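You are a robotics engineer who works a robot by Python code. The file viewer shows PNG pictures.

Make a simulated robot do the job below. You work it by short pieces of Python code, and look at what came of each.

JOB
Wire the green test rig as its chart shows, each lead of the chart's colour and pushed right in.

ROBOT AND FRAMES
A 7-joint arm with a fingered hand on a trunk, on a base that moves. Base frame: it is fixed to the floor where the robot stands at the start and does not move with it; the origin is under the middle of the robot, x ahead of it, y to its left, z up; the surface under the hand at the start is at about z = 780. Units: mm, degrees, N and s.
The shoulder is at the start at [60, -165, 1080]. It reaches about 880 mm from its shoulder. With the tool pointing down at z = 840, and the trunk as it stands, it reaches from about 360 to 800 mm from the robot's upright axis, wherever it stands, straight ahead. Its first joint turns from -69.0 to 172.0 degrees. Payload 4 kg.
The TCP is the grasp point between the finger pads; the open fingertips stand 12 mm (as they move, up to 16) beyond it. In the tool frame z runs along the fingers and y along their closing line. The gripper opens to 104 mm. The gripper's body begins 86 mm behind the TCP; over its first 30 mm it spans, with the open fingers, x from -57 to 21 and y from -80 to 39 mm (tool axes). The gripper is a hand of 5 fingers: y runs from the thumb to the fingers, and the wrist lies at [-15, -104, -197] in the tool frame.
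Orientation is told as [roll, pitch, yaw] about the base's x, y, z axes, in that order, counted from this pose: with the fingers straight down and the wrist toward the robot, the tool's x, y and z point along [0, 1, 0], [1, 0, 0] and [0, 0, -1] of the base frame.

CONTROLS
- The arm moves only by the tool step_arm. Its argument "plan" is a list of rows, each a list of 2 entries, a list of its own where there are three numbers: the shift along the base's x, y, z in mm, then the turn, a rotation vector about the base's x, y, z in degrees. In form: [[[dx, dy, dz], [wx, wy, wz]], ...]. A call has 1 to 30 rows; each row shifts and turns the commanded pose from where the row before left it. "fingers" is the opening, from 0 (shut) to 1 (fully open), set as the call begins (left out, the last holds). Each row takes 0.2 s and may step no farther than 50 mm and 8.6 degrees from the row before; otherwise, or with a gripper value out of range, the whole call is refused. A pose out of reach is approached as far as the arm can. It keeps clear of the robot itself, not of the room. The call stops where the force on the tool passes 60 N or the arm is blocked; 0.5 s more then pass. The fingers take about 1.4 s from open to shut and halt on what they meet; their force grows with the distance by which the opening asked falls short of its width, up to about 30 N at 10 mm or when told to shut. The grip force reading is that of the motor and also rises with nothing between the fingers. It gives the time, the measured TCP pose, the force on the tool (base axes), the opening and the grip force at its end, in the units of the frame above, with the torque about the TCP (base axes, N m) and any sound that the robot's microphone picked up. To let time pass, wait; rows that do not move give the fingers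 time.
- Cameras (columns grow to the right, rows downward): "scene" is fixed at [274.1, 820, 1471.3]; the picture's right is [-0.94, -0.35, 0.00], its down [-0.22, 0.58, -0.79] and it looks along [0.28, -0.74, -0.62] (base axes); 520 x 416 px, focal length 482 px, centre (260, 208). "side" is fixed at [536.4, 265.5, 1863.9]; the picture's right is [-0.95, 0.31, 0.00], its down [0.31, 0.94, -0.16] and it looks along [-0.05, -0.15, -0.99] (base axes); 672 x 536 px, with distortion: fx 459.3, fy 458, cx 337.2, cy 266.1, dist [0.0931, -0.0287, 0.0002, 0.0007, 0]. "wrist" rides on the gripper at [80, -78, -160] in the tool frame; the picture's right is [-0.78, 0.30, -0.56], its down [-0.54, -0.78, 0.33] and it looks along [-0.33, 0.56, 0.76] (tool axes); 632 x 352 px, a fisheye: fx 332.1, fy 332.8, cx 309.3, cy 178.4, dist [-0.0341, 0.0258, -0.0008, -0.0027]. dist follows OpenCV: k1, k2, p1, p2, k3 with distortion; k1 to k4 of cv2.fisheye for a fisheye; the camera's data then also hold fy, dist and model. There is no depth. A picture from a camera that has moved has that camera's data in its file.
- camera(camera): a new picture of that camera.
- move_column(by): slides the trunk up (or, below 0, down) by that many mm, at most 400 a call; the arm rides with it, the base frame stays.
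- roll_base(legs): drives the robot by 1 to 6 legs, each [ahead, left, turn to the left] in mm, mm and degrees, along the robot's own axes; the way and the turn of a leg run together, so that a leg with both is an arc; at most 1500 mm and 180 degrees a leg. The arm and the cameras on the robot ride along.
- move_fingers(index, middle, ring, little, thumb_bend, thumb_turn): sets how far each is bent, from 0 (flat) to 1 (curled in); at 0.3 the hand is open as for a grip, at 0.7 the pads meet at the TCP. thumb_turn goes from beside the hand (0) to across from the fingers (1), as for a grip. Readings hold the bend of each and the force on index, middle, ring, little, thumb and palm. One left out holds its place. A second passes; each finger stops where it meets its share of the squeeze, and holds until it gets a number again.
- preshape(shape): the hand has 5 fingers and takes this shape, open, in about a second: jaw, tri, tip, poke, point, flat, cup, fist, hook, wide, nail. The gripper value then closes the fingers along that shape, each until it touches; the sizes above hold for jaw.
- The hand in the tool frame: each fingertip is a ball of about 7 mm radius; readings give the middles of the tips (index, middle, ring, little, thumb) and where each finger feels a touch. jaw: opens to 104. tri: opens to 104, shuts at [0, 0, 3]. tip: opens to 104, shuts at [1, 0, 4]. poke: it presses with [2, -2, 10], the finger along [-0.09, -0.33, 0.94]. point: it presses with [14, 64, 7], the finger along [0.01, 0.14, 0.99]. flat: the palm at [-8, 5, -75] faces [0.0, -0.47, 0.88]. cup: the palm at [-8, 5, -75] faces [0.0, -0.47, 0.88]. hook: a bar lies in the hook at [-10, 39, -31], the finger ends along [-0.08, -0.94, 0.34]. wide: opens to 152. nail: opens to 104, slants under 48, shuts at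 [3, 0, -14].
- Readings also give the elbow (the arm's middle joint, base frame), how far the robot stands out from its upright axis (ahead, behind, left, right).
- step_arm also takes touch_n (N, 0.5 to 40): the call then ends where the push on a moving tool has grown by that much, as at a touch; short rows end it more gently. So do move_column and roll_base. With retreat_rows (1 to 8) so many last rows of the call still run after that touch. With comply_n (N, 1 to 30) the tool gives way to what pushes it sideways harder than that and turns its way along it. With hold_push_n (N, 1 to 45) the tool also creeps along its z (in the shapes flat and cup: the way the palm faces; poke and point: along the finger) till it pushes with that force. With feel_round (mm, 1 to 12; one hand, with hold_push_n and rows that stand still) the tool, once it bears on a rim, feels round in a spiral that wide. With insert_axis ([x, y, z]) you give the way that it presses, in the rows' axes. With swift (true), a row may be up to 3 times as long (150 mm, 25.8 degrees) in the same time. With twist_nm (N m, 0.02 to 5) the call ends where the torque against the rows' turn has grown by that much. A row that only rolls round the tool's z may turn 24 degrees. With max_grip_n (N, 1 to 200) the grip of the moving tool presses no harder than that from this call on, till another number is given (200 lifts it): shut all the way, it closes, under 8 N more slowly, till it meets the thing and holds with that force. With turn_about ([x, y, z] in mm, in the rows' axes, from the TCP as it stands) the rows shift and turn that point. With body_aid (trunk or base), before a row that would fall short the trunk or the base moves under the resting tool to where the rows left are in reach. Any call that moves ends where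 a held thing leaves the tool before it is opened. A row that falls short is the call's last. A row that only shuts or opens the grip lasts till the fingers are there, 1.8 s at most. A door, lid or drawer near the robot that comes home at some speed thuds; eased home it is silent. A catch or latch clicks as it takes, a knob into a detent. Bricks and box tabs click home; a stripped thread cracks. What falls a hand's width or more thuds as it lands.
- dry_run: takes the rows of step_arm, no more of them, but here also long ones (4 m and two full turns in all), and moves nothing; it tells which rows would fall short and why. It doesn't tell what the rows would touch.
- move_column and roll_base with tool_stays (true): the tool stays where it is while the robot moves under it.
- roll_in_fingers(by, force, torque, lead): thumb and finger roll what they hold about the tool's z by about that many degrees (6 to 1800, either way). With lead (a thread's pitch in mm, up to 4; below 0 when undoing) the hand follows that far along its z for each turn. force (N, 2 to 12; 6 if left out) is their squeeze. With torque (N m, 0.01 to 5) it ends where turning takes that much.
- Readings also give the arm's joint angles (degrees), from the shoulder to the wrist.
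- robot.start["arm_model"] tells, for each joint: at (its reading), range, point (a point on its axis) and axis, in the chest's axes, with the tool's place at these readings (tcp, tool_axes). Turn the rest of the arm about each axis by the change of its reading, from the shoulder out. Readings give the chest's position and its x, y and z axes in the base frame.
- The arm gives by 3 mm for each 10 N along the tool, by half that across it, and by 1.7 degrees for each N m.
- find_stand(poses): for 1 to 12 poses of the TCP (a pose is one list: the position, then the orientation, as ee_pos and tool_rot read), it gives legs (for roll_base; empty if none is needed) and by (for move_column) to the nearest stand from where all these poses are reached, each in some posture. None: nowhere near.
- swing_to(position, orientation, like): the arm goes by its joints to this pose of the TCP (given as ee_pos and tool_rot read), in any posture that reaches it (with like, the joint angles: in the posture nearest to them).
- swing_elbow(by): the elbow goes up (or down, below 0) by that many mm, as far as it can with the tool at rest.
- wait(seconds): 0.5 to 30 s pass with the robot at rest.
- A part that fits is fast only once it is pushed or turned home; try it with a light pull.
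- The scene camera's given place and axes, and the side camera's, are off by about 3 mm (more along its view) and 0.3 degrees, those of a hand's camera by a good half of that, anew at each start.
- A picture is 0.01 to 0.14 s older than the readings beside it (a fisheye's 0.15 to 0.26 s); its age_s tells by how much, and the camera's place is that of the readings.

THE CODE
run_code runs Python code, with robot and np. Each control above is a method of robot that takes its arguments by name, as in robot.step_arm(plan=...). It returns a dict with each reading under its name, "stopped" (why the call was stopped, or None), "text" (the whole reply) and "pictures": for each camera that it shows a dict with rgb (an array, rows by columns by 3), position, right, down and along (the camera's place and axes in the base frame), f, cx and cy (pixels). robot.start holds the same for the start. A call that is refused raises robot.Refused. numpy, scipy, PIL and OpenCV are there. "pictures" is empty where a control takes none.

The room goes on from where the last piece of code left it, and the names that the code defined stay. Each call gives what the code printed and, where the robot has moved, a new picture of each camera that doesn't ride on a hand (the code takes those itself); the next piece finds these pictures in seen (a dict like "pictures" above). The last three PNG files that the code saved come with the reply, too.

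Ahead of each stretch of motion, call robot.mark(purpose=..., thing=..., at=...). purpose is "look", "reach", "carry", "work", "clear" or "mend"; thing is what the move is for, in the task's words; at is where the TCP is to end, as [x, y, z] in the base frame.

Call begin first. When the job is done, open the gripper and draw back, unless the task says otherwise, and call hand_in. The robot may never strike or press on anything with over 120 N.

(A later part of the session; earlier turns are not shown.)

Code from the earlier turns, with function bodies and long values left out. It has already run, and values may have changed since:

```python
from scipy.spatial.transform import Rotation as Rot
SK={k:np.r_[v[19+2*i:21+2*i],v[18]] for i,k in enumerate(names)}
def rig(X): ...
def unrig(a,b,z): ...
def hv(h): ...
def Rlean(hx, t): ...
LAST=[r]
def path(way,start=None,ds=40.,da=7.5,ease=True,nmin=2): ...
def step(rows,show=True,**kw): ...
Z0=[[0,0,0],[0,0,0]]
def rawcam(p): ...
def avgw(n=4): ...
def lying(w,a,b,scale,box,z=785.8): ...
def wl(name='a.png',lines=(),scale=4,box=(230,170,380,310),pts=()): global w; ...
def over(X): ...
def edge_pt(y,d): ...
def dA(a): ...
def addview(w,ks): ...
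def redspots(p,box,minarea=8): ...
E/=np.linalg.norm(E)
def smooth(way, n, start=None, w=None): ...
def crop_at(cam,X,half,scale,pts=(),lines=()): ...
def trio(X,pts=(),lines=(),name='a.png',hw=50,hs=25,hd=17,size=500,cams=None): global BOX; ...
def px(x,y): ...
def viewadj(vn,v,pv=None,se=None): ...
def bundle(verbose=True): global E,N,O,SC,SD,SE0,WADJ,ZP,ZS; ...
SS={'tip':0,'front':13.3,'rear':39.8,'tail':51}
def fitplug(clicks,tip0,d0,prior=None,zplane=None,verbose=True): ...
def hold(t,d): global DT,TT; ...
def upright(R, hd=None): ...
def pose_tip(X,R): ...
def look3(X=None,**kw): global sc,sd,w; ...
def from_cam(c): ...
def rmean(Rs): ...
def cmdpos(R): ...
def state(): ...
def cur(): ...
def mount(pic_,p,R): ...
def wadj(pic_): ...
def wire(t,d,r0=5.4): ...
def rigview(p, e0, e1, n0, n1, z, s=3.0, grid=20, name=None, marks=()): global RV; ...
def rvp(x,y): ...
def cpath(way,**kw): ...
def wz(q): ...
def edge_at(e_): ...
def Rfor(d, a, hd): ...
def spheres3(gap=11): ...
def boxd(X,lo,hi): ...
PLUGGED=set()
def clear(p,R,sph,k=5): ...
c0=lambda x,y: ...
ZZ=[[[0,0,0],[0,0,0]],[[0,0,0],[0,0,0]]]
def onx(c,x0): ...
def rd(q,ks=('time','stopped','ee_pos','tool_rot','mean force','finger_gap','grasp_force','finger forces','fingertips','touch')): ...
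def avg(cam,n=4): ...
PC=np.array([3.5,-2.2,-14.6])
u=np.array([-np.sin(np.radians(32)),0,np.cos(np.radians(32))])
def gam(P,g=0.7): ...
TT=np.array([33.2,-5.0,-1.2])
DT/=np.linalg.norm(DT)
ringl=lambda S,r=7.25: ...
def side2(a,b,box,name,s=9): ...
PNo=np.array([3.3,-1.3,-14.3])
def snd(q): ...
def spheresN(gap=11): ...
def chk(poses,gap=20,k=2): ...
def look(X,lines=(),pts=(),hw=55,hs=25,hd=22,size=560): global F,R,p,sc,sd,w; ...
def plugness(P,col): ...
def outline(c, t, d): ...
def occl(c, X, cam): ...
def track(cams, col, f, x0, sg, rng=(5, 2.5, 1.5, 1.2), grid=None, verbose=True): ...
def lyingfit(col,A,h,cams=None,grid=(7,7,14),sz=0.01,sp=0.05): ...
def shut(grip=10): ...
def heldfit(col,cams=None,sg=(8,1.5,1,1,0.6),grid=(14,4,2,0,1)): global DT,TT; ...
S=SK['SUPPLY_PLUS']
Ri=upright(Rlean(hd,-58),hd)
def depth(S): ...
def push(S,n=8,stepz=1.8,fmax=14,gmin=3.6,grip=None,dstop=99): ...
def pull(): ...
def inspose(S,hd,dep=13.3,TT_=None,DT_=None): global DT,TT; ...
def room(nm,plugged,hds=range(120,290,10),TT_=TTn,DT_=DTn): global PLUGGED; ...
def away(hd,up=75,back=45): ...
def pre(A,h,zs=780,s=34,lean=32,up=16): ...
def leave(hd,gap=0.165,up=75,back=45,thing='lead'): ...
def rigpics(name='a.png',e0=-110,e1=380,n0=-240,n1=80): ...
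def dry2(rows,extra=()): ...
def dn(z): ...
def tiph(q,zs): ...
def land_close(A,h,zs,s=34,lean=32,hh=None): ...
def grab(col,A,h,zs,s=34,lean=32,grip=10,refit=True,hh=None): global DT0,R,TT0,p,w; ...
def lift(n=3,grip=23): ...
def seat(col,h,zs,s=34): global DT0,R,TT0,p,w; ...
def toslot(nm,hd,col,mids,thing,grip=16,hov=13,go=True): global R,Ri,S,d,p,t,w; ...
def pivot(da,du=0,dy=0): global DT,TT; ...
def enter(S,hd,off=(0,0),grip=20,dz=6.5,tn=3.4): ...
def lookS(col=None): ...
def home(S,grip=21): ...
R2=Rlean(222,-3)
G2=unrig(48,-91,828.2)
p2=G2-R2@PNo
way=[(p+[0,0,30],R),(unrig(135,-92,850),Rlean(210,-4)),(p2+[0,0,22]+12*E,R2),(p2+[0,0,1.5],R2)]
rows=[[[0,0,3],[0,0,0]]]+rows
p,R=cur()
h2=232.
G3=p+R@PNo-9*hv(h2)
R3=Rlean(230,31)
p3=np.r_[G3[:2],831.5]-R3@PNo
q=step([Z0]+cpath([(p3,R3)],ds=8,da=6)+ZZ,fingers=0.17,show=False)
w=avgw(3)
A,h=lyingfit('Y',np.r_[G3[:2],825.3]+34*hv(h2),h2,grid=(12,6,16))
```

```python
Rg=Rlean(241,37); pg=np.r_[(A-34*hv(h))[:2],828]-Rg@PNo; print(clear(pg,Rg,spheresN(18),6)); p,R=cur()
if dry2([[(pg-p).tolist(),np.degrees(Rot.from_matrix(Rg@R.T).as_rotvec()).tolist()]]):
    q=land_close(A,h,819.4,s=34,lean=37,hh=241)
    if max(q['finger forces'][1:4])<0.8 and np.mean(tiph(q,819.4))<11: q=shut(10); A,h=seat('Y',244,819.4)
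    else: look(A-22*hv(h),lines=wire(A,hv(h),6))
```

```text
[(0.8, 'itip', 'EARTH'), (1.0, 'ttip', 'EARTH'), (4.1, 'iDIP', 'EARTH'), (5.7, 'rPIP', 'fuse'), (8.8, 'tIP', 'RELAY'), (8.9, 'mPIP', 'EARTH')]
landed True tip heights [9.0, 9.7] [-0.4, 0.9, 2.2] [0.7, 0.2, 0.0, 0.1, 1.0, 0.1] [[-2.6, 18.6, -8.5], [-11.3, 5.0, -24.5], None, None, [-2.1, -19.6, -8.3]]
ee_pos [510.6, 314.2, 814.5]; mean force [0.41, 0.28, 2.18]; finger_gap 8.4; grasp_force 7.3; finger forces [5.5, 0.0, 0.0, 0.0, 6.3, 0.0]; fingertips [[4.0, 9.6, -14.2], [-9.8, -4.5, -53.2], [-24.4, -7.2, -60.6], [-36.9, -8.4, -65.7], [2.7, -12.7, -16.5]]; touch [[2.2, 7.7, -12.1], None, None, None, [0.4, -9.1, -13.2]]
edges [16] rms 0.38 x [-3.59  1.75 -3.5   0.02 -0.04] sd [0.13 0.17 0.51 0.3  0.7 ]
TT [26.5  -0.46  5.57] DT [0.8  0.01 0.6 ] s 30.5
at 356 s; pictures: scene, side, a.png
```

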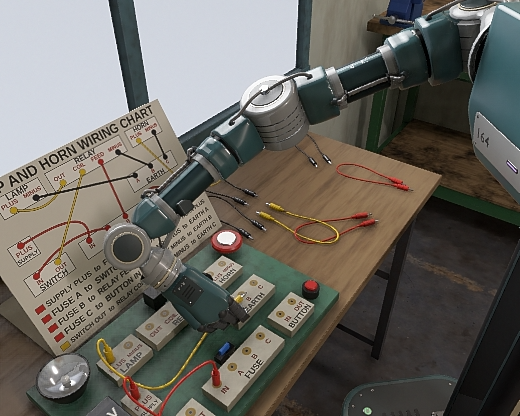

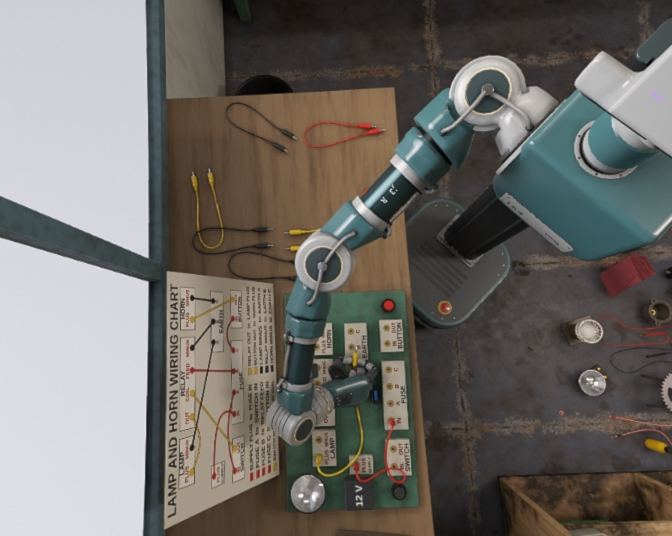

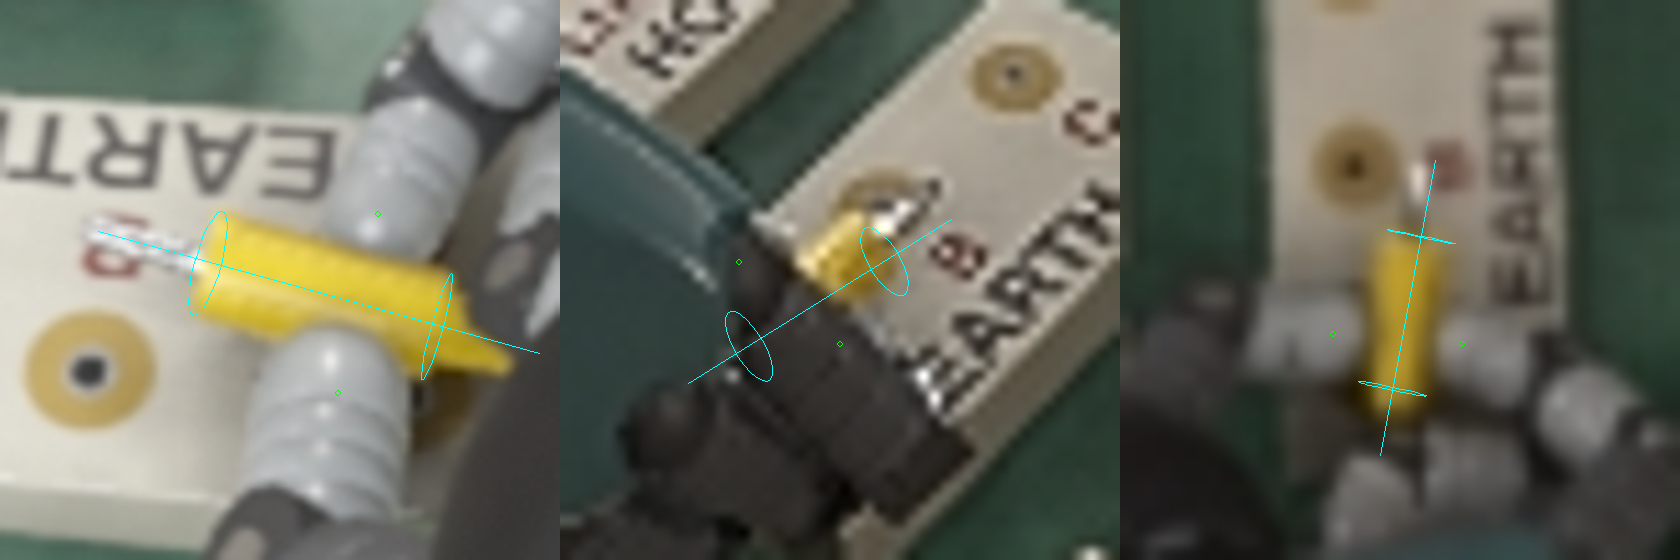

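```python
SS.update(front=13.6,rear=40.3,tail=53)
CL=[('tip',px(86,231)),('front',px(210,265)),('rear',px(437,327)),('tip',px(942,181)),('front',px(866,236)),('tip',px(1423,160)),('front',px(1410,240)),('axis',px(1400,400))]
t,d=fitplug(CL,A,hv(h),prior=(p+R@(PC+1.0*u),1.2)); hold(t,d); TT0,DT0=TT.copy(),DT.copy(); print(rig(t),d)
trio(t-22*d,lines=wire(t,d,6),hw=55,hs=25,hd=22,size=560)
```

```text
tip [502.76 291.94 831.8 ] dir [-0.39 -0.9   0.21] | tool: tip [29.75 -3.79 -0.06] a 24.4 b -5.7 grip from tip 29.9 axis off pinch [-0.86  1.41  2.23] | sd [0.45 0.18 0.81 1.1  2.4 ] rms 0.86
[ 36.99 -88.22 831.8 ] [-0.39 -0.9   0.21]
at 356 s; pictures: a.png
```

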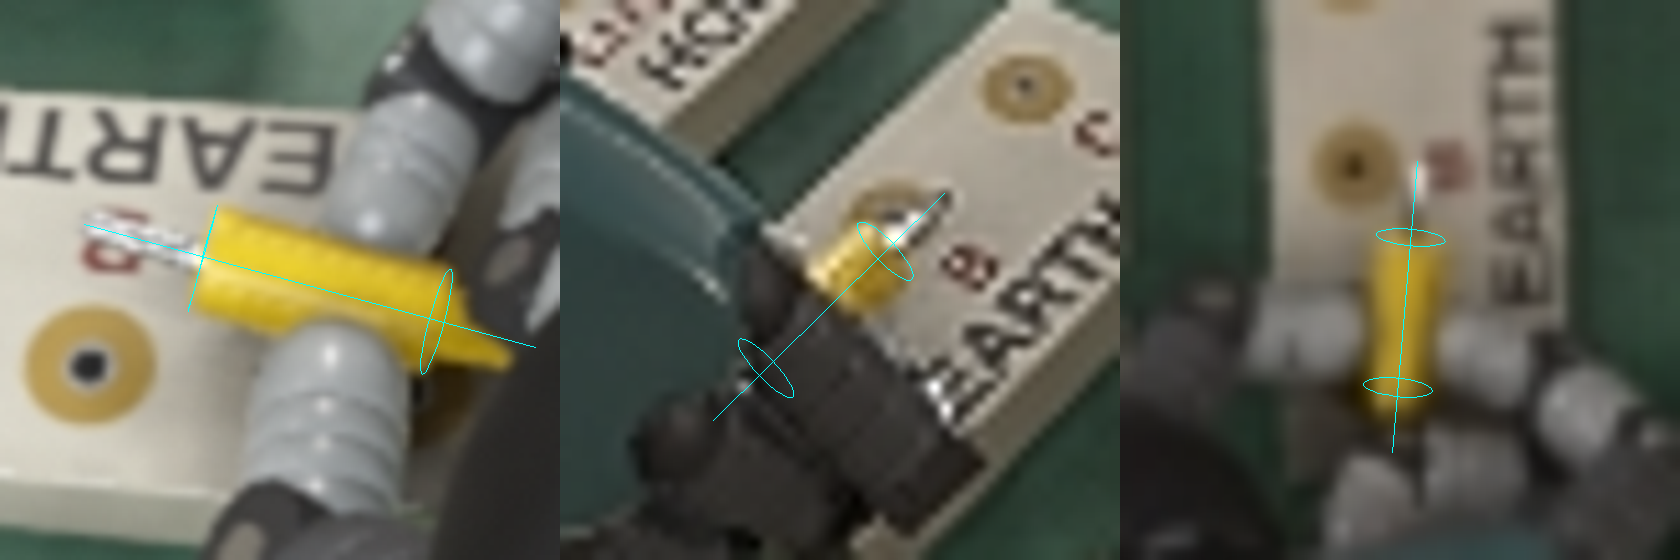

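```python
p,R=cur(); G=p+R@PC; R2=Rlean(241,46); p2=G-R2@PC; print(clear(p2,R2,spheresN(7),5))
rows=path([(p2,R2)],start=(p,R),ds=3,da=2.5,ease=False)[0]
if dry2(rows):
    robot.mark(purpose='work',thing='yellow lead, second plug',at=p2.tolist())
    q=step(rows+[Z0],show=False); rd(q)
    robot.mark(purpose='carry',thing='yellow lead plug to RELAY OUT',at=(p2+[0,0,25]).tolist())
    q=step([[[0,0,z],[0,0,0]] for z in (4,8,10)]+ZZ,show=False); rd(q)
    look(G+[0,0,22]+10*hv(241),hw=50,hs=22,hd=20,size=600)
```

```text
[(0.2, 'itip', 'EARTH'), (0.2, 'ttip', 'EARTH'), (3.0, 'iDIP', 'EARTH'), (5.0, 'mPIP', 'EARTH'), (5.0, 'lPIP', 'board')]
time 357.6; stopped None; ee_pos [510.2, 313.7, 815.4]; tool_rot [44.8, -0.2, 151.0]; mean force None; finger_gap 7.1; grasp_force 6.2; finger forces [6.6, 0.1, 0.0, 0.1, 6.4, 0.0]; fingertips [[4.0, 8.3, -13.4], [-9.0, -2.2, -59.3], [-24.2, -4.6, -65.0], [-36.8, -4.8, -71.2], [2.7, -12.7, -16.5]]; touch [[3.2, 4.9, -13.1], None, None, None, [2.6, -6.7, -13.5]]
time 359.6; stopped None; ee_pos [509.1, 311.3, 838.5]; tool_rot [45.0, 0.1, 151.1]; mean force [-0.33, -0.04, -0.04]; finger_gap 6.2; grasp_force 4.7; finger forces [4.7, 0.0, 0.0, 0.1, 4.7, 0.0]; fingertips [[2.5, 8.8, -12.7], [-8.6, -2.0, -57.1], [-25.6, -5.7, -64.6], [-37.9, -5.4, -69.1], [2.2, -12.9, -15.3]]; touch [[2.6, 3.6, -13.4], None, None, None, [1.8, -6.9, -13.9]]
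at 360 s; pictures: scene, side, a.png
```

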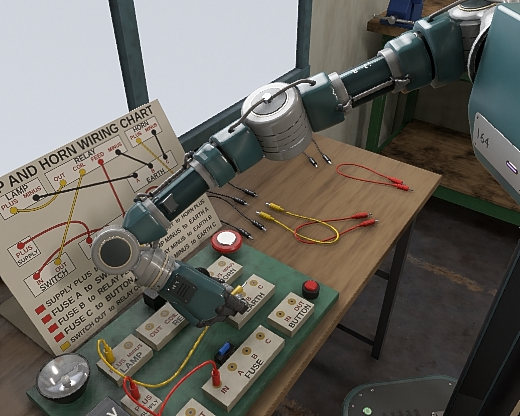

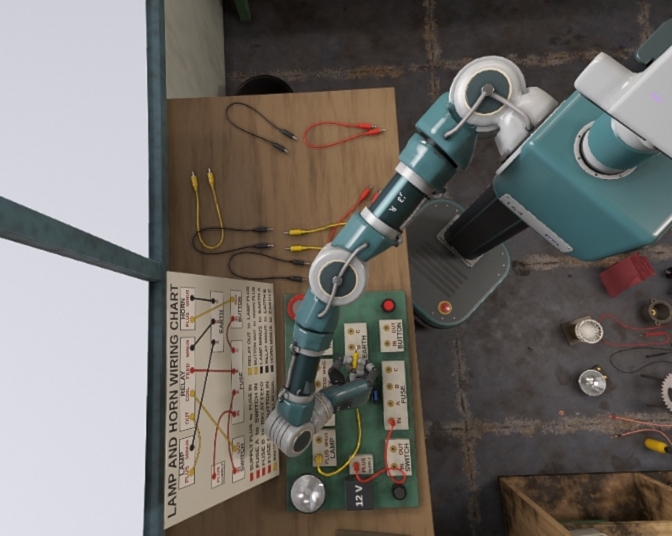

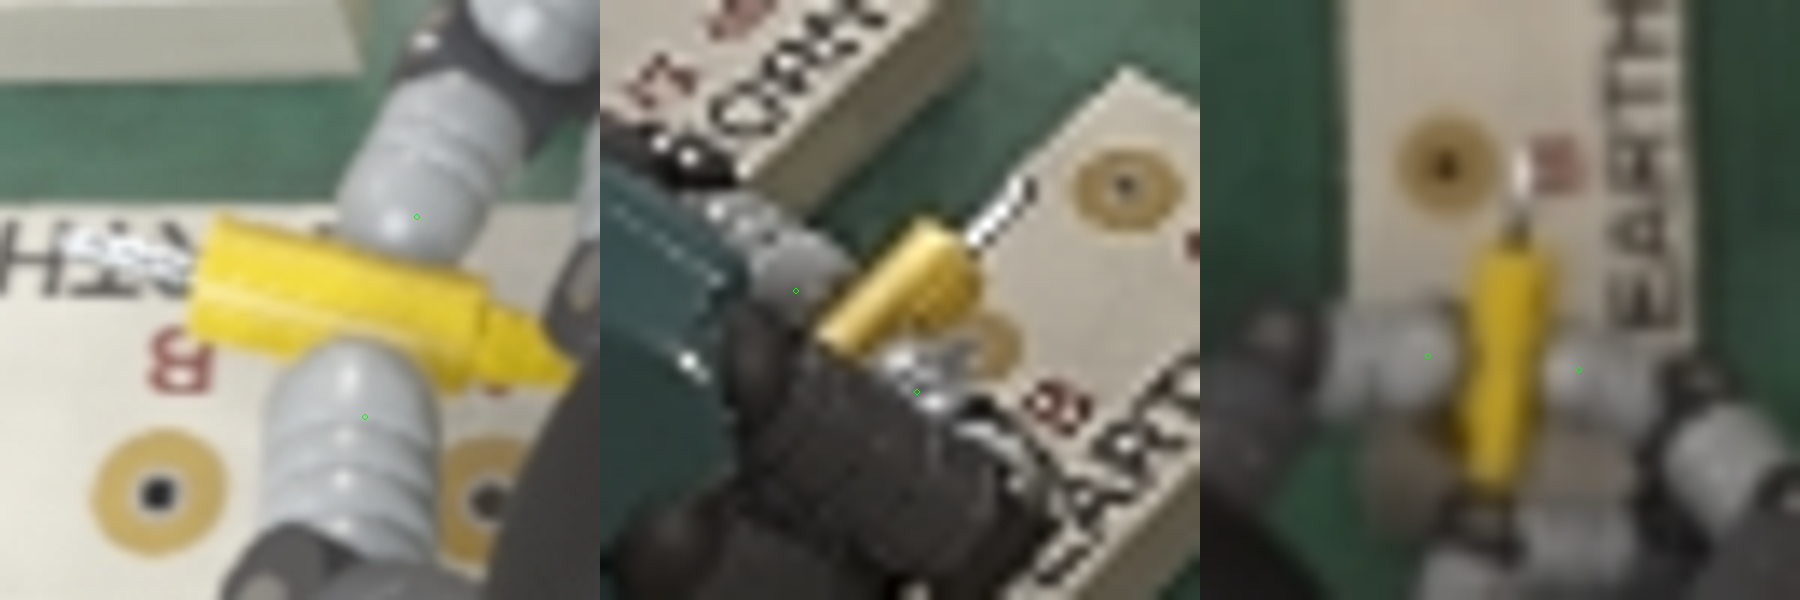

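```python
CL=[('tip',px(60,238)),('front',px(205,274)),('rear',px(470,337)),('tip',px(1040,172)),('front',px(955,256)),('tip',px(1528,140)),('front',px(1515,247)),('axis',px(1492,470))]
t,d=fitplug(CL,p+R@TT0,R@DT0,prior=(p+R@(PC+1.5*u),1.2)); hold(t,d); TT0,DT0=TT.copy(),DT.copy()
print([(a,b,c_,n_) for a,b,c_,n_ in room('RELAY_OUT',PLUGGED,range(170,260,10),TT,DT)])
```

```text
tip [501.39 289.24 854.99] dir [-0.42 -0.89  0.19] | tool: tip [28.45 -4.12  4.52] a 33.9 b -3.6 grip from tip 31.4 axis off pinch [-1.1   0.03  1.64] | sd [0.4  0.18 0.68 0.89 2.15] rms 1.00
[(170, 7.9, 7.9, 'cam/FUSE'), (180, 9.0, 9.0, 'cam/BUTTON'), (190, 10.3, 10.1, 'ttip/RELAY'), (200, 7.9, 5.9, 'cam/EARTH'), (210, 6.3, 2.9, 'tIP/relaycube'), (220, 6.5, 3.7, 'tIP/relaycube'), (230, -2.9, -2.9, 'cam/horn'), (240, -1.5, -1.5, 'cam/horn'), (250, 4.8, 4.8, 'cam/horn')]
at 360 s; pictures: none, as the robot has not moved
```

```python
def toslot(nm,hd,col,mids,thing,grip=16,hov=13,go=True,up=26):
    global S,Ri,w,p,R,t,d
    S=SK[nm]; ph,Ri=inspose(S,hd,-hov); pe=inspose(S,hd,13.3)[0]; print('room at home',clear(pe,Ri,spheresN(7),4))
    p,R=cur(); way=([(p+[0,0,up],R)] if up else [])+mids+[(ph+[0,0,32],Ri),(ph,Ri)]
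    rows,poses=path(way,start=(p+[0,0,3],R),ds=27,da=7.2); chk(poses[2:],7); rows=[[[0,0,3],[0,0,0]]]+rows
    if not dry2(rows,dn(hov+14)) or not go: return False
    robot.mark(purpose='carry',thing=thing,at=pe.tolist())
    q=step(rows[:3],show=False); q=step(rows[3:]+ZZ+[Z0],max_grip_n=grip if q['grasp_force']<7 else 10,show=False); rd(q,('time','stopped','mean force','finger_gap','grasp_force','finger forces'))
    w=avgw(3); p,R=cur(); t0_=p+R@TT0; d0_=R@DT0; t,d=heldfit(col); print('tip-socket: as picked',t0_-S,'fitted',t-S,'dir',d)
    look(t0_-10*d0_,lines=wire(t0_,d0_,6)+[ringl(S)],pts=[S,t],hw=52,hs=20,size=620); return True
toslot('RELAY_OUT',188,'Y',[(unrig(95,-72,905),Rlean(226,18)),(unrig(150,-30,925),Rlean(202,-28))],'yellow lead plug to RELAY OUT',up=0)
```

```text
room at home [(10.2, 'cam', 'BUTTON'), (10.3, 'ttip', 'RELAY'), (11.0, 'tIP', 'RELAY'), (11.8, 'itip', 'RELAY')]
least clearance [((31.3, 'tIP', 'relaycube'), 16), ((41.5, 'tIP', 'relaycube'), 15), ((51.4, 'itip', 'EARTH'), 0)]
time 365.3; stopped None; mean force [0.03, 0.12, -0.32]; finger_gap 5.3; grasp_force 7.1; finger forces [7.3, 0.0, 0.0, 0.0, 7.4, 0.0]
edges [14] rms 0.70 x [-1.87  0.07 -0.85  0.96 -0.43] sd [2.8  1.31 0.2  0.76 0.38]
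held: TT [27.73 -4.46  3.99] a 32.0 b -3.5
tip-socket: as picked [ 1.08 -0.66 13.67] fitted [ 1.08 -1.05 14.54] dir [-0.03 -0.   -1.  ]
at 365 s; pictures: scene, side, a.png
```

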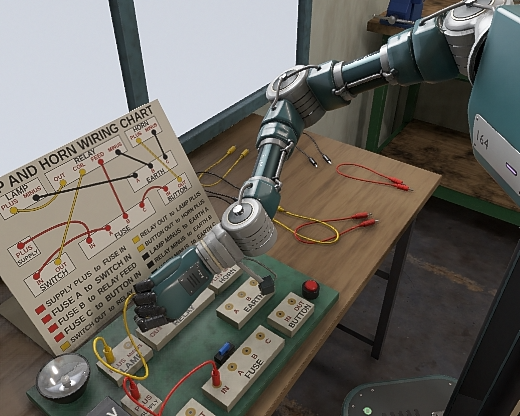

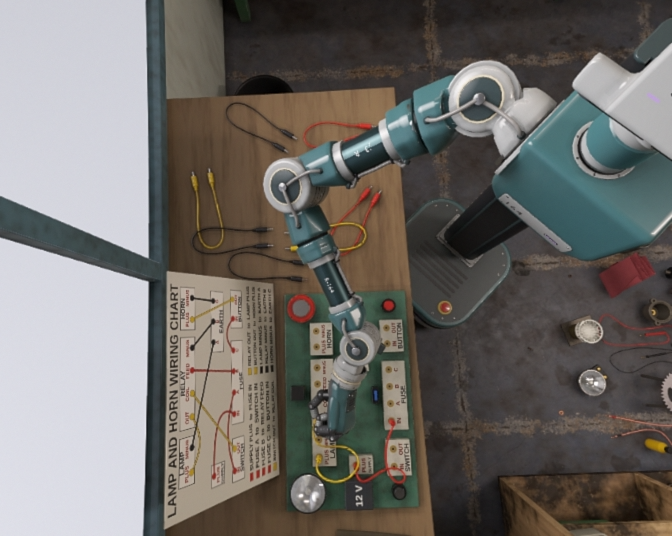

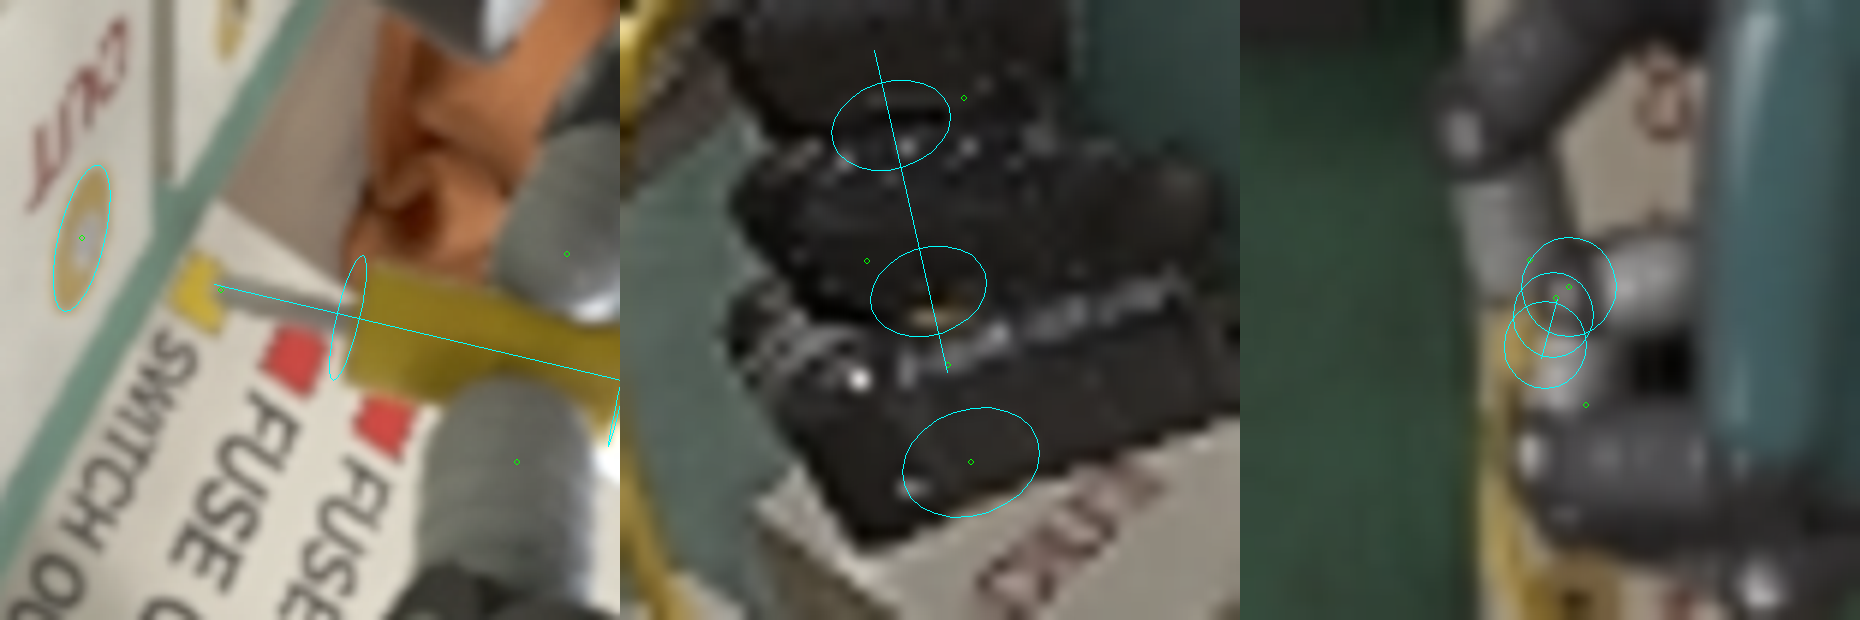

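```python
def plug(nm,hd,thing,off=(0,0),up=85,back=40,gap=0.165):
    robot.mark(purpose='work',thing=thing,at=inspose(S,hd)[0].tolist())
    q=enter(S,hd,off=off); dp=depth(S)
    if dp<3.0 or q['finger_gap']<3: lookS(); return 'mouth'
    r_=home(S)
    if r_=='snap': PLUGGED.add(nm); leave(hd,thing=thing,up=up,back=back,gap=gap); rigpics()
    return r_
plug('RELAY_OUT',188,'yellow lead plug in RELAY OUT')
```

```text
enter: stopped True depth 0.3 None [-0.7, -0.3, 1.6] 5.3 [13.1, 0.0, 0.1, 0.0, 12.2, 0.0] []
tip-socket [-1.4   1.09 -0.31]
at 368 s; pictures: scene, side, a.png
```

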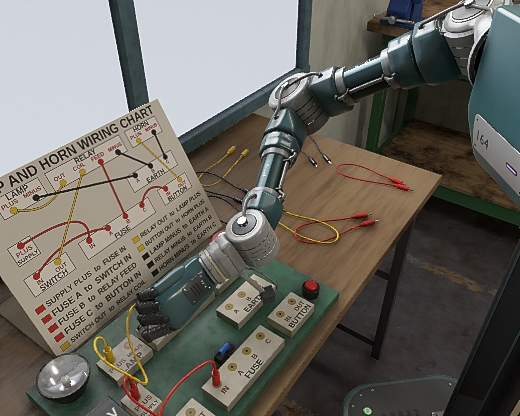

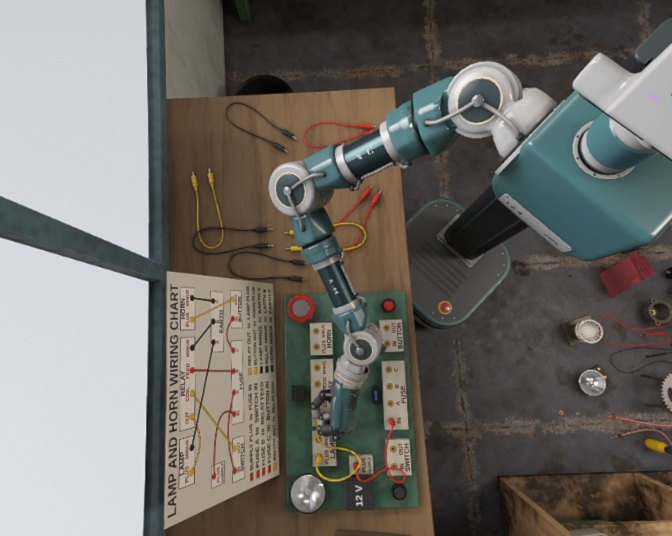

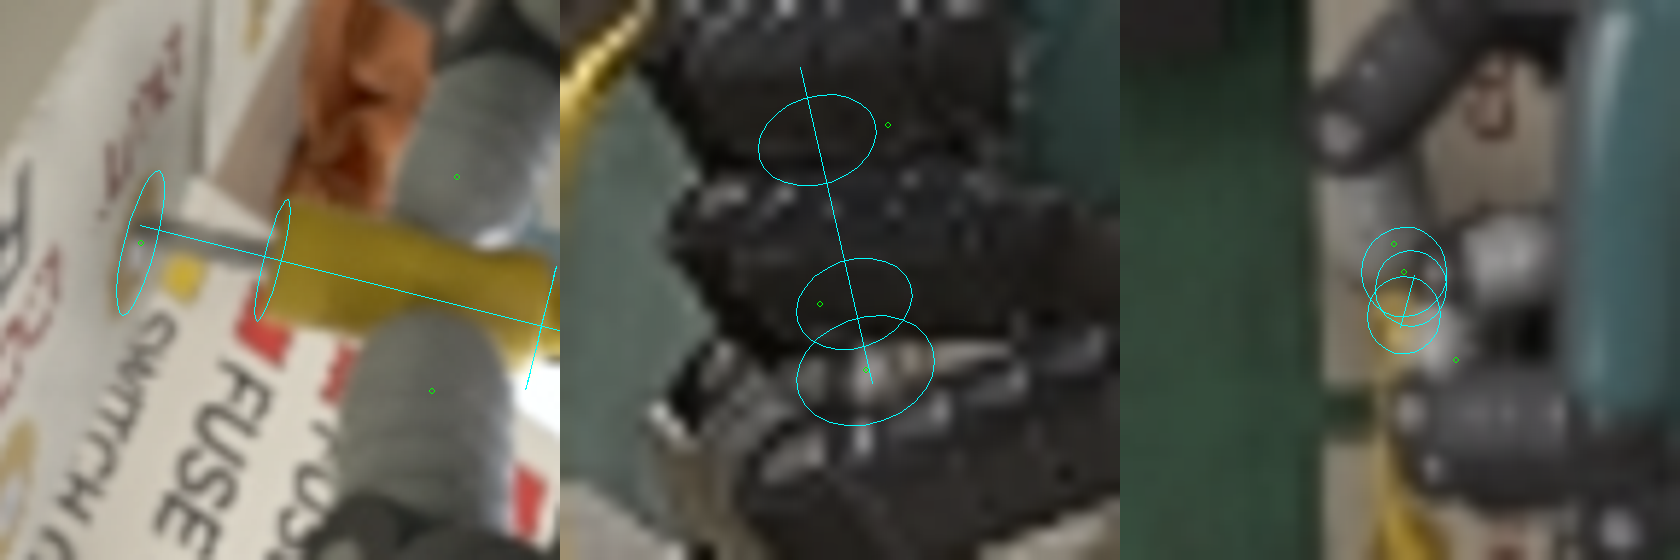

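```python
def mouth(S,off=None,n=3):
    for i in range(n):
        p_,R_=cur(); e_=(S-(p_+R_@TT))[:2] if off is None or i else np.array(off); e_=e_*min(1,1.8/max(np.linalg.norm(e_),1e-6))*(0.8 if i==0 else 0.5)
        q=step([[[e_[0],e_[1],-0.6],[0,0,0]],[[0,0,-1.2],[0,0,0]]]+ZZ,show=False); dp=depth(S)
        print('  mouth: depth %.1f'%dp,q['mean force'],q['finger_gap'],q['finger forces'][0])
        if dp>2.6 or q['mean force'][2]>4.2 or q['finger_gap']<3: break
    return dp
dp=mouth(S,off=(1.2,-1.4))
if dp>2.6 and LAST[0]['finger_gap']>3:
    r_=home(S)
    if r_=='snap': PLUGGED.add('RELAY_OUT'); leave(188,thing='yellow lead plug in RELAY OUT',up=85,back=40); rigpics()
else: lookS()
```

```text
mouth: depth 2.3 [0.73, 0.33, 3.9] 5.3 18.0
  mouth: depth 2.6 [0.3, -0.82, 4.28] 5.2 19.0
  depth 3.1 [1.02, -0.71, 7.1] 5.2 18.9 20.3 []
  depth 3.3 [1.37, -0.21, 9.84] 5.2 19.2 20.1 []
  depth 4.1 [2.59, 0.97, 13.76] 5.2 19.4 20.3 []
  depth 5.5 [3.16, 1.0, 14.17] 5.2 20.3 20.7 []
  depth 8.2 [5.21, 0.83, 14.88] 5.2 20.6 22.1 []
  depth 9.7 [6.28, 1.5, 14.53] 4.9 20.1 21.9 []
  depth 11.4 [7.05, 1.08, 14.46] 4.9 20.9 21.8 []
  depth 19.5 [2.44, -1.34, 6.67] 5.1 18.8 22.9 []
  depth 20.0 [0.32, -0.52, 9.18] 5.3 20.1 27.1 []
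  depth 20.3 [-0.24, -1.12, 11.53] 5.4 21.0 28.2 []
rows
tip-socket [  4.97   1.45 -20.49]
at 377 s; pictures: scene, side, a.png
```

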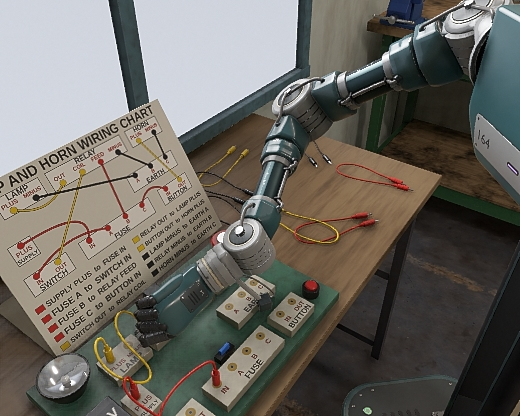

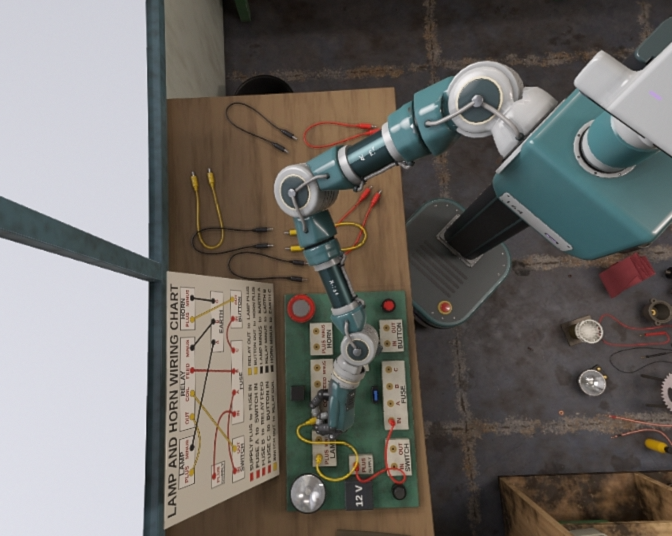

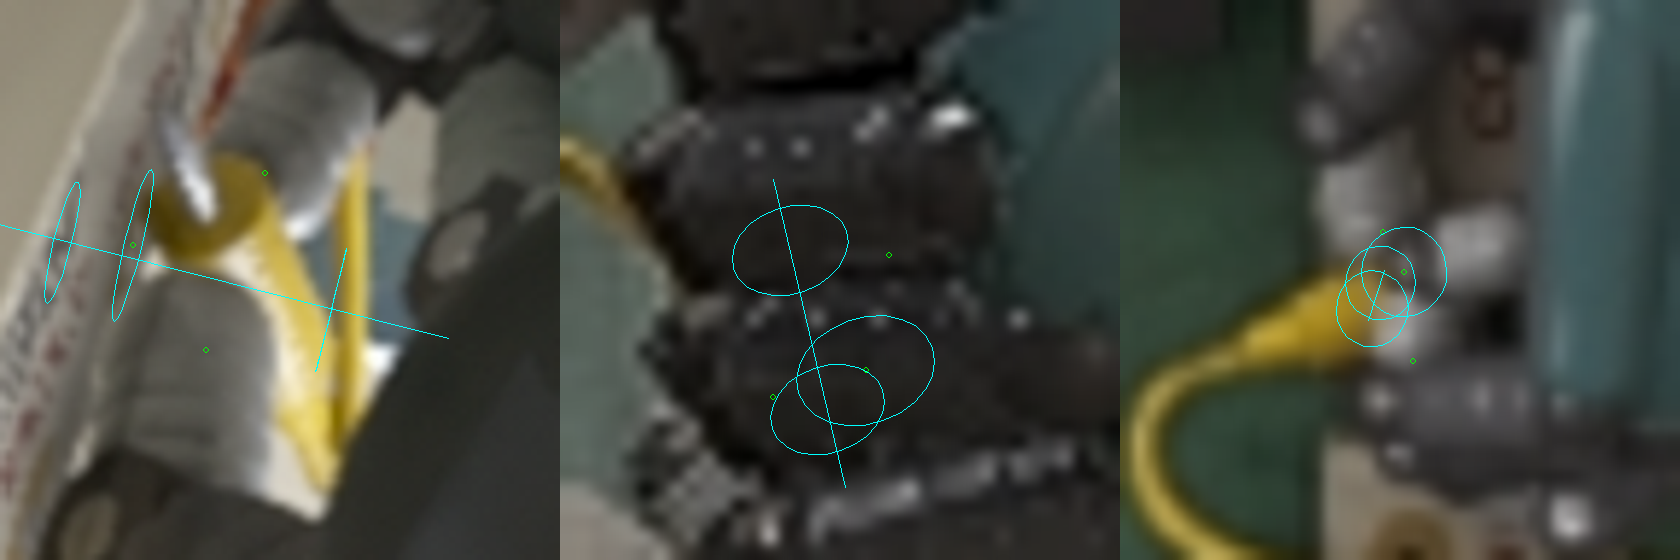

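```python
robot.mark(purpose='mend',thing='yellow lead, second plug',at=(np.array(LAST[0]['ee_pos'])+[0,0,12]).tolist())
q=step([[[0,0,3],[0,0,0]]]*5+ZZ,max_grip_n=14,show=False); rd(q)
look(p+R@PC+[0,0,8],hw=55,hs=30,hd=22,size=620); rigpics('b.png')
```

```text
time 378.7; stopped None; ee_pos [644.9, 414.7, 834.9]; tool_rot [-57.9, -3.6, 95.7]; mean force [0.06, -0.06, 0.05]; finger_gap 6.2; grasp_force 6.4; finger forces [7.4, 0.0, 0.0, 0.1, 7.1, 0.1]; fingertips [[4.1, 8.7, -13.9], [-8.0, -3.3, -58.6], [-24.3, -4.5, -65.4], [-36.6, -5.3, -70.0], [2.8, -13.7, -14.0]]; touch [[3.0, 3.8, -11.1], None, None, None, [3.9, -7.6, -14.0]]
at 379 s; pictures: scene, side, a.png, b.png
```

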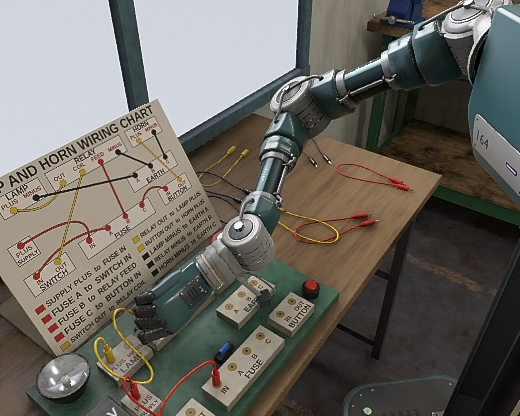

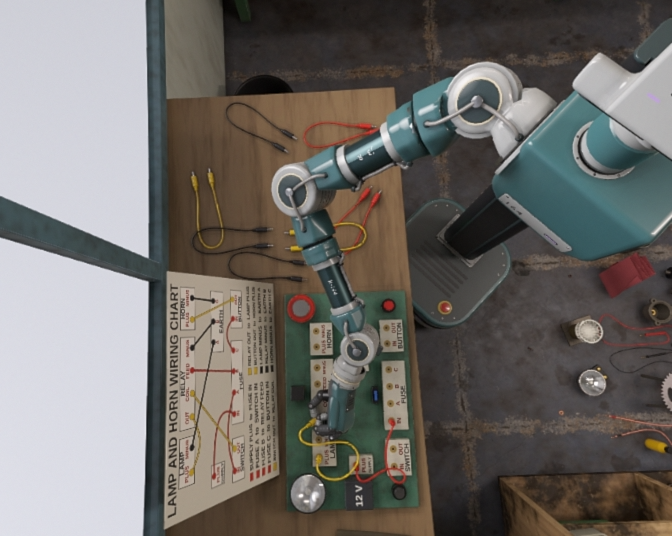

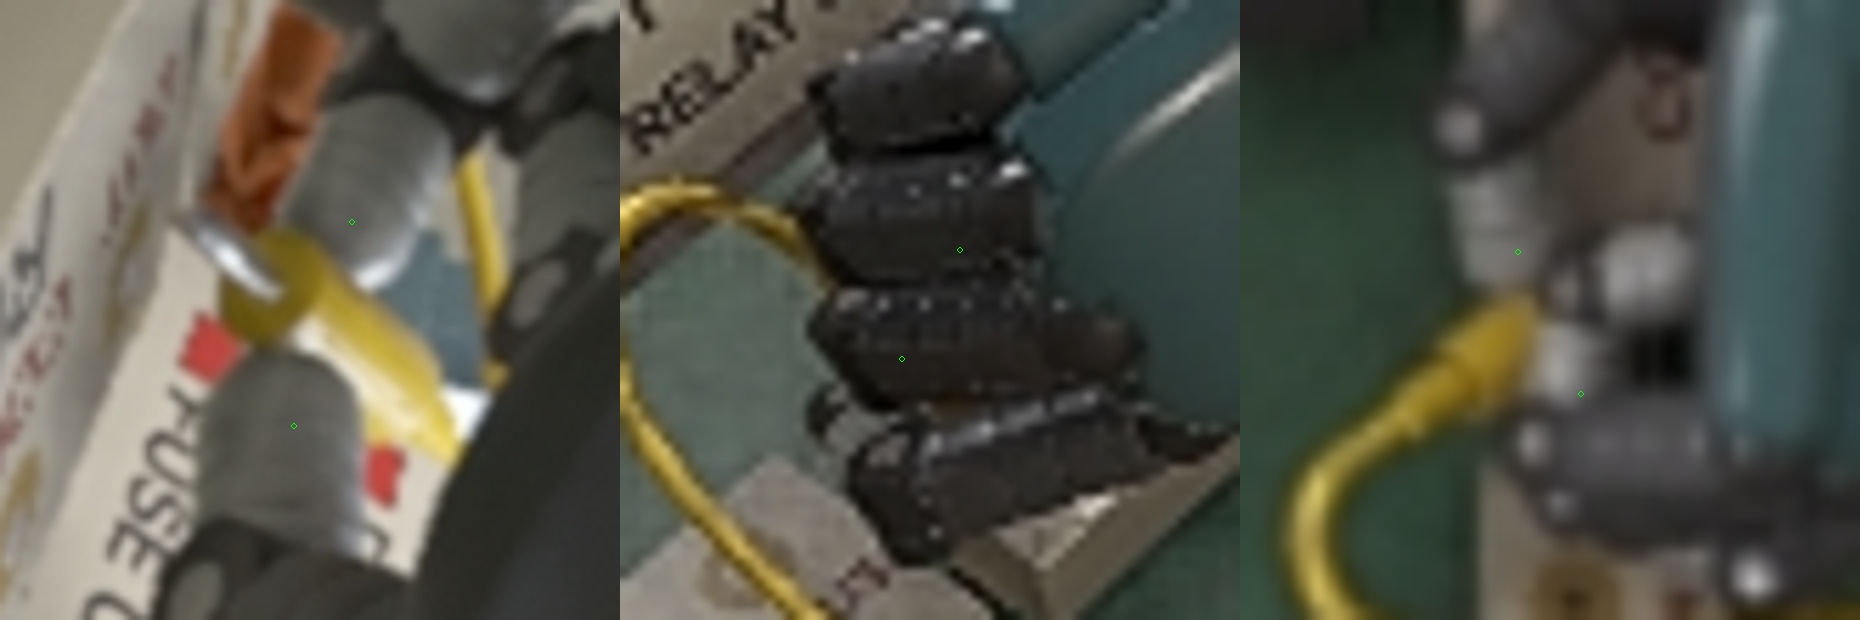

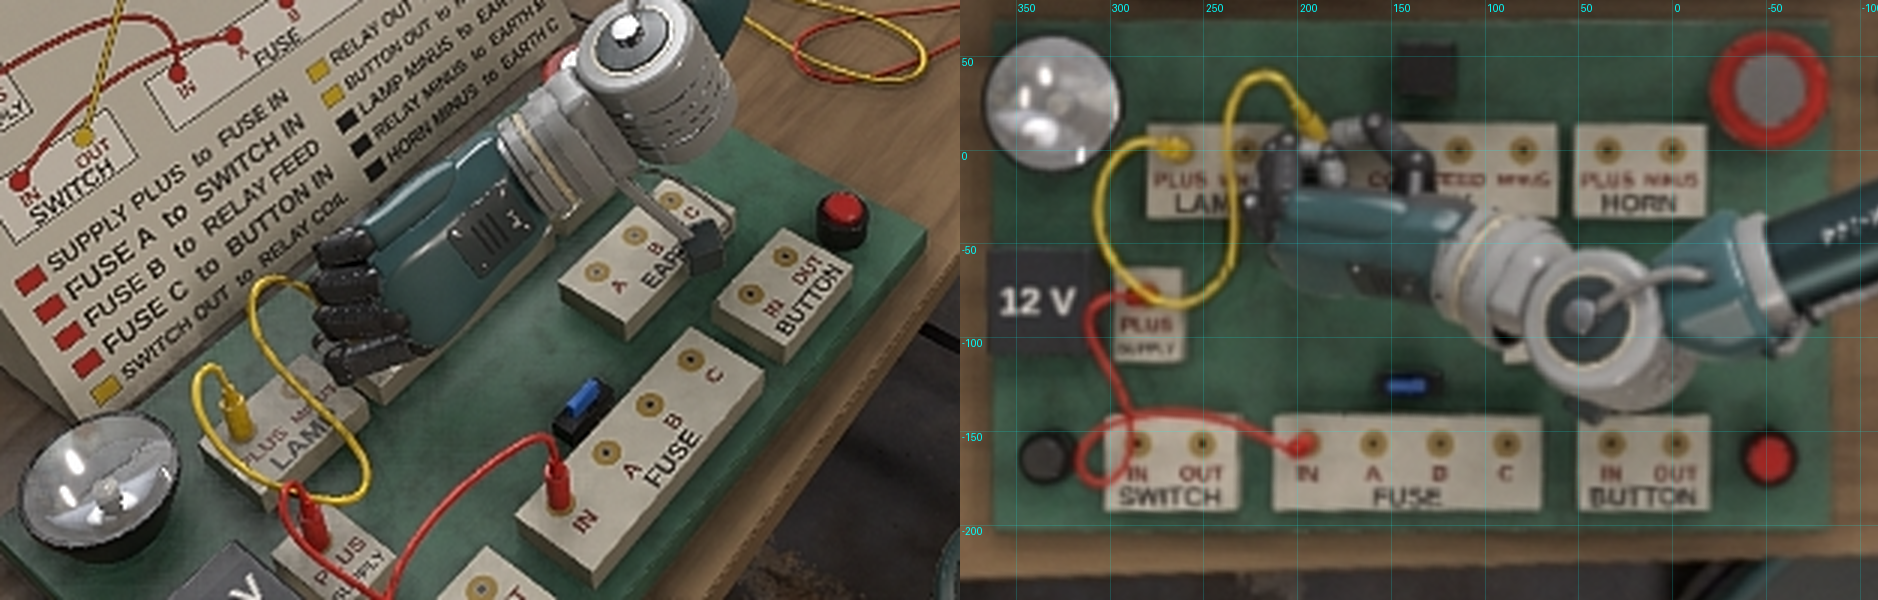

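```python
CL=[('tip',px(176,212)),('front',px(268,288)),('axis',px(395,392)),('axis',px(445,440)),('rear',px(1462,360)),('axis',px(1412,410))]
t,d=fitplug(CL,p+R@(PC+20*dA(-25)),R@dA(-25),prior=(p+R@PC,1.2)); hold(t,d); TT0,DT0=TT.copy(),DT.copy()
a_=np.degrees(np.arctan2(DT[2],DT[0])); s_=(TT-PC)@DT; print(a_,s_)
h2=243.; G3=unrig(52,-88,828); G2=G3+(34-s_)*hv(h2); R2=Rlean(h2-3,a_); p2=G2-R2@PC
way=[(p+[0,0,30],R),(unrig(140,-55,870),Rlean(212,-45)),(p2+[0,0,25]+15*E,R2),(p2+[0,0,1],R2)]
rows,poses=path(way,start=(p,R),ds=22,da=7); chk(poses[:-1],7); print(clear(p2,R2,spheresN(7),4)); ok=dry2(rows); print(ok,len(rows))
```

```text
tip [613.22 406.32 824.99] dir [-0.79 -0.09 -0.61] | tool: tip [ 24.91  -5.09 -22.28] a -20.4 b -2.9 grip from tip 22.9 axis off pinch [ 0.   -1.72  0.26] | sd [1.23 0.87 0.37 2.32 0.62] rms 0.71
-20.356535981466635 22.85882383799284
least clearance [((7.6, 'cam', 'EARTH'), 0), ((8.7, 'itip', 'EARTH'), 14), ((15.8, 'cam', 'EARTH'), 1)]
[(0.7, 'itip', 'EARTH'), (1.1, 'ttip', 'EARTH'), (4.8, 'iDIP', 'EARTH'), (6.1, 'tIP', 'EARTH')]
True 15
at 379 s; pictures: scene, side
```

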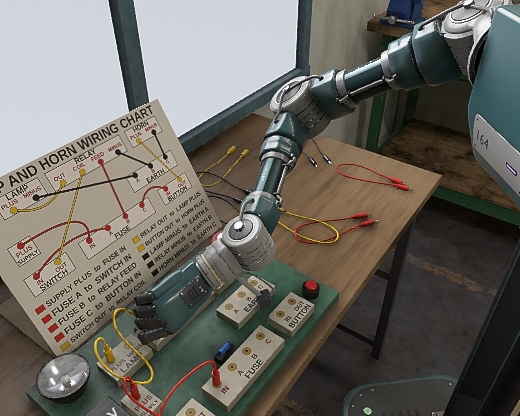

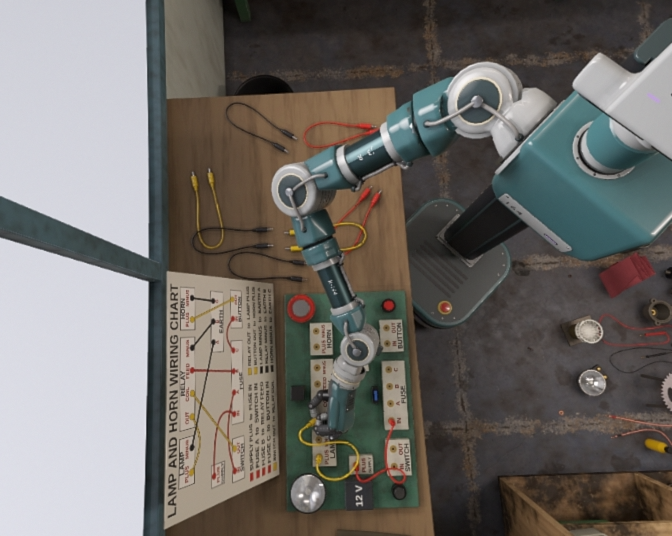

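```python
robot.mark(purpose='mend',thing='yellow lead, second plug',at=p2.tolist())
q=step(rows+[Z0],show=False); rd(q,('stopped','finger forces','finger_gap','wrist_force'))
G4=G3-6*hv(h2); R3=Rlean(243,31); p3=np.r_[G4[:2],832.5]-R3@PNo
q=step([Z0]+cpath([(p3,R3)],ds=8,da=7)+ZZ,fingers=0.17,show=False); rd(q,('stopped','finger forces','finger_gap'))
w=avgw(3); A,h=lyingfit('Y',np.r_[G4[:2],825.3]+34*hv(h2),h2,grid=(12,6,16)); print(rig(A),h); look(A-22*hv(h),lines=wire(A,hv(h),6))
```

```text
stopped None; finger forces [6.8, 0.0, 0.1, 0.0, 6.8, 0.0]; finger_gap 5.7; wrist_force [-0.3, 1.1, 0.0]
stopped None; finger forces [0.1, 0.0, 0.0, 0.0, 0.0, 0.0]; finger_gap 17.4
edges [4] rms 0.66 x [-0.85 -3.86 11.76  0.    0.  ] sd [9.72 1.99 0.67 0.01 0.05]
[ 24.14 -83.74 825.3 ] 254.76274505606054
at 386 s; pictures: scene, side, a.png
```

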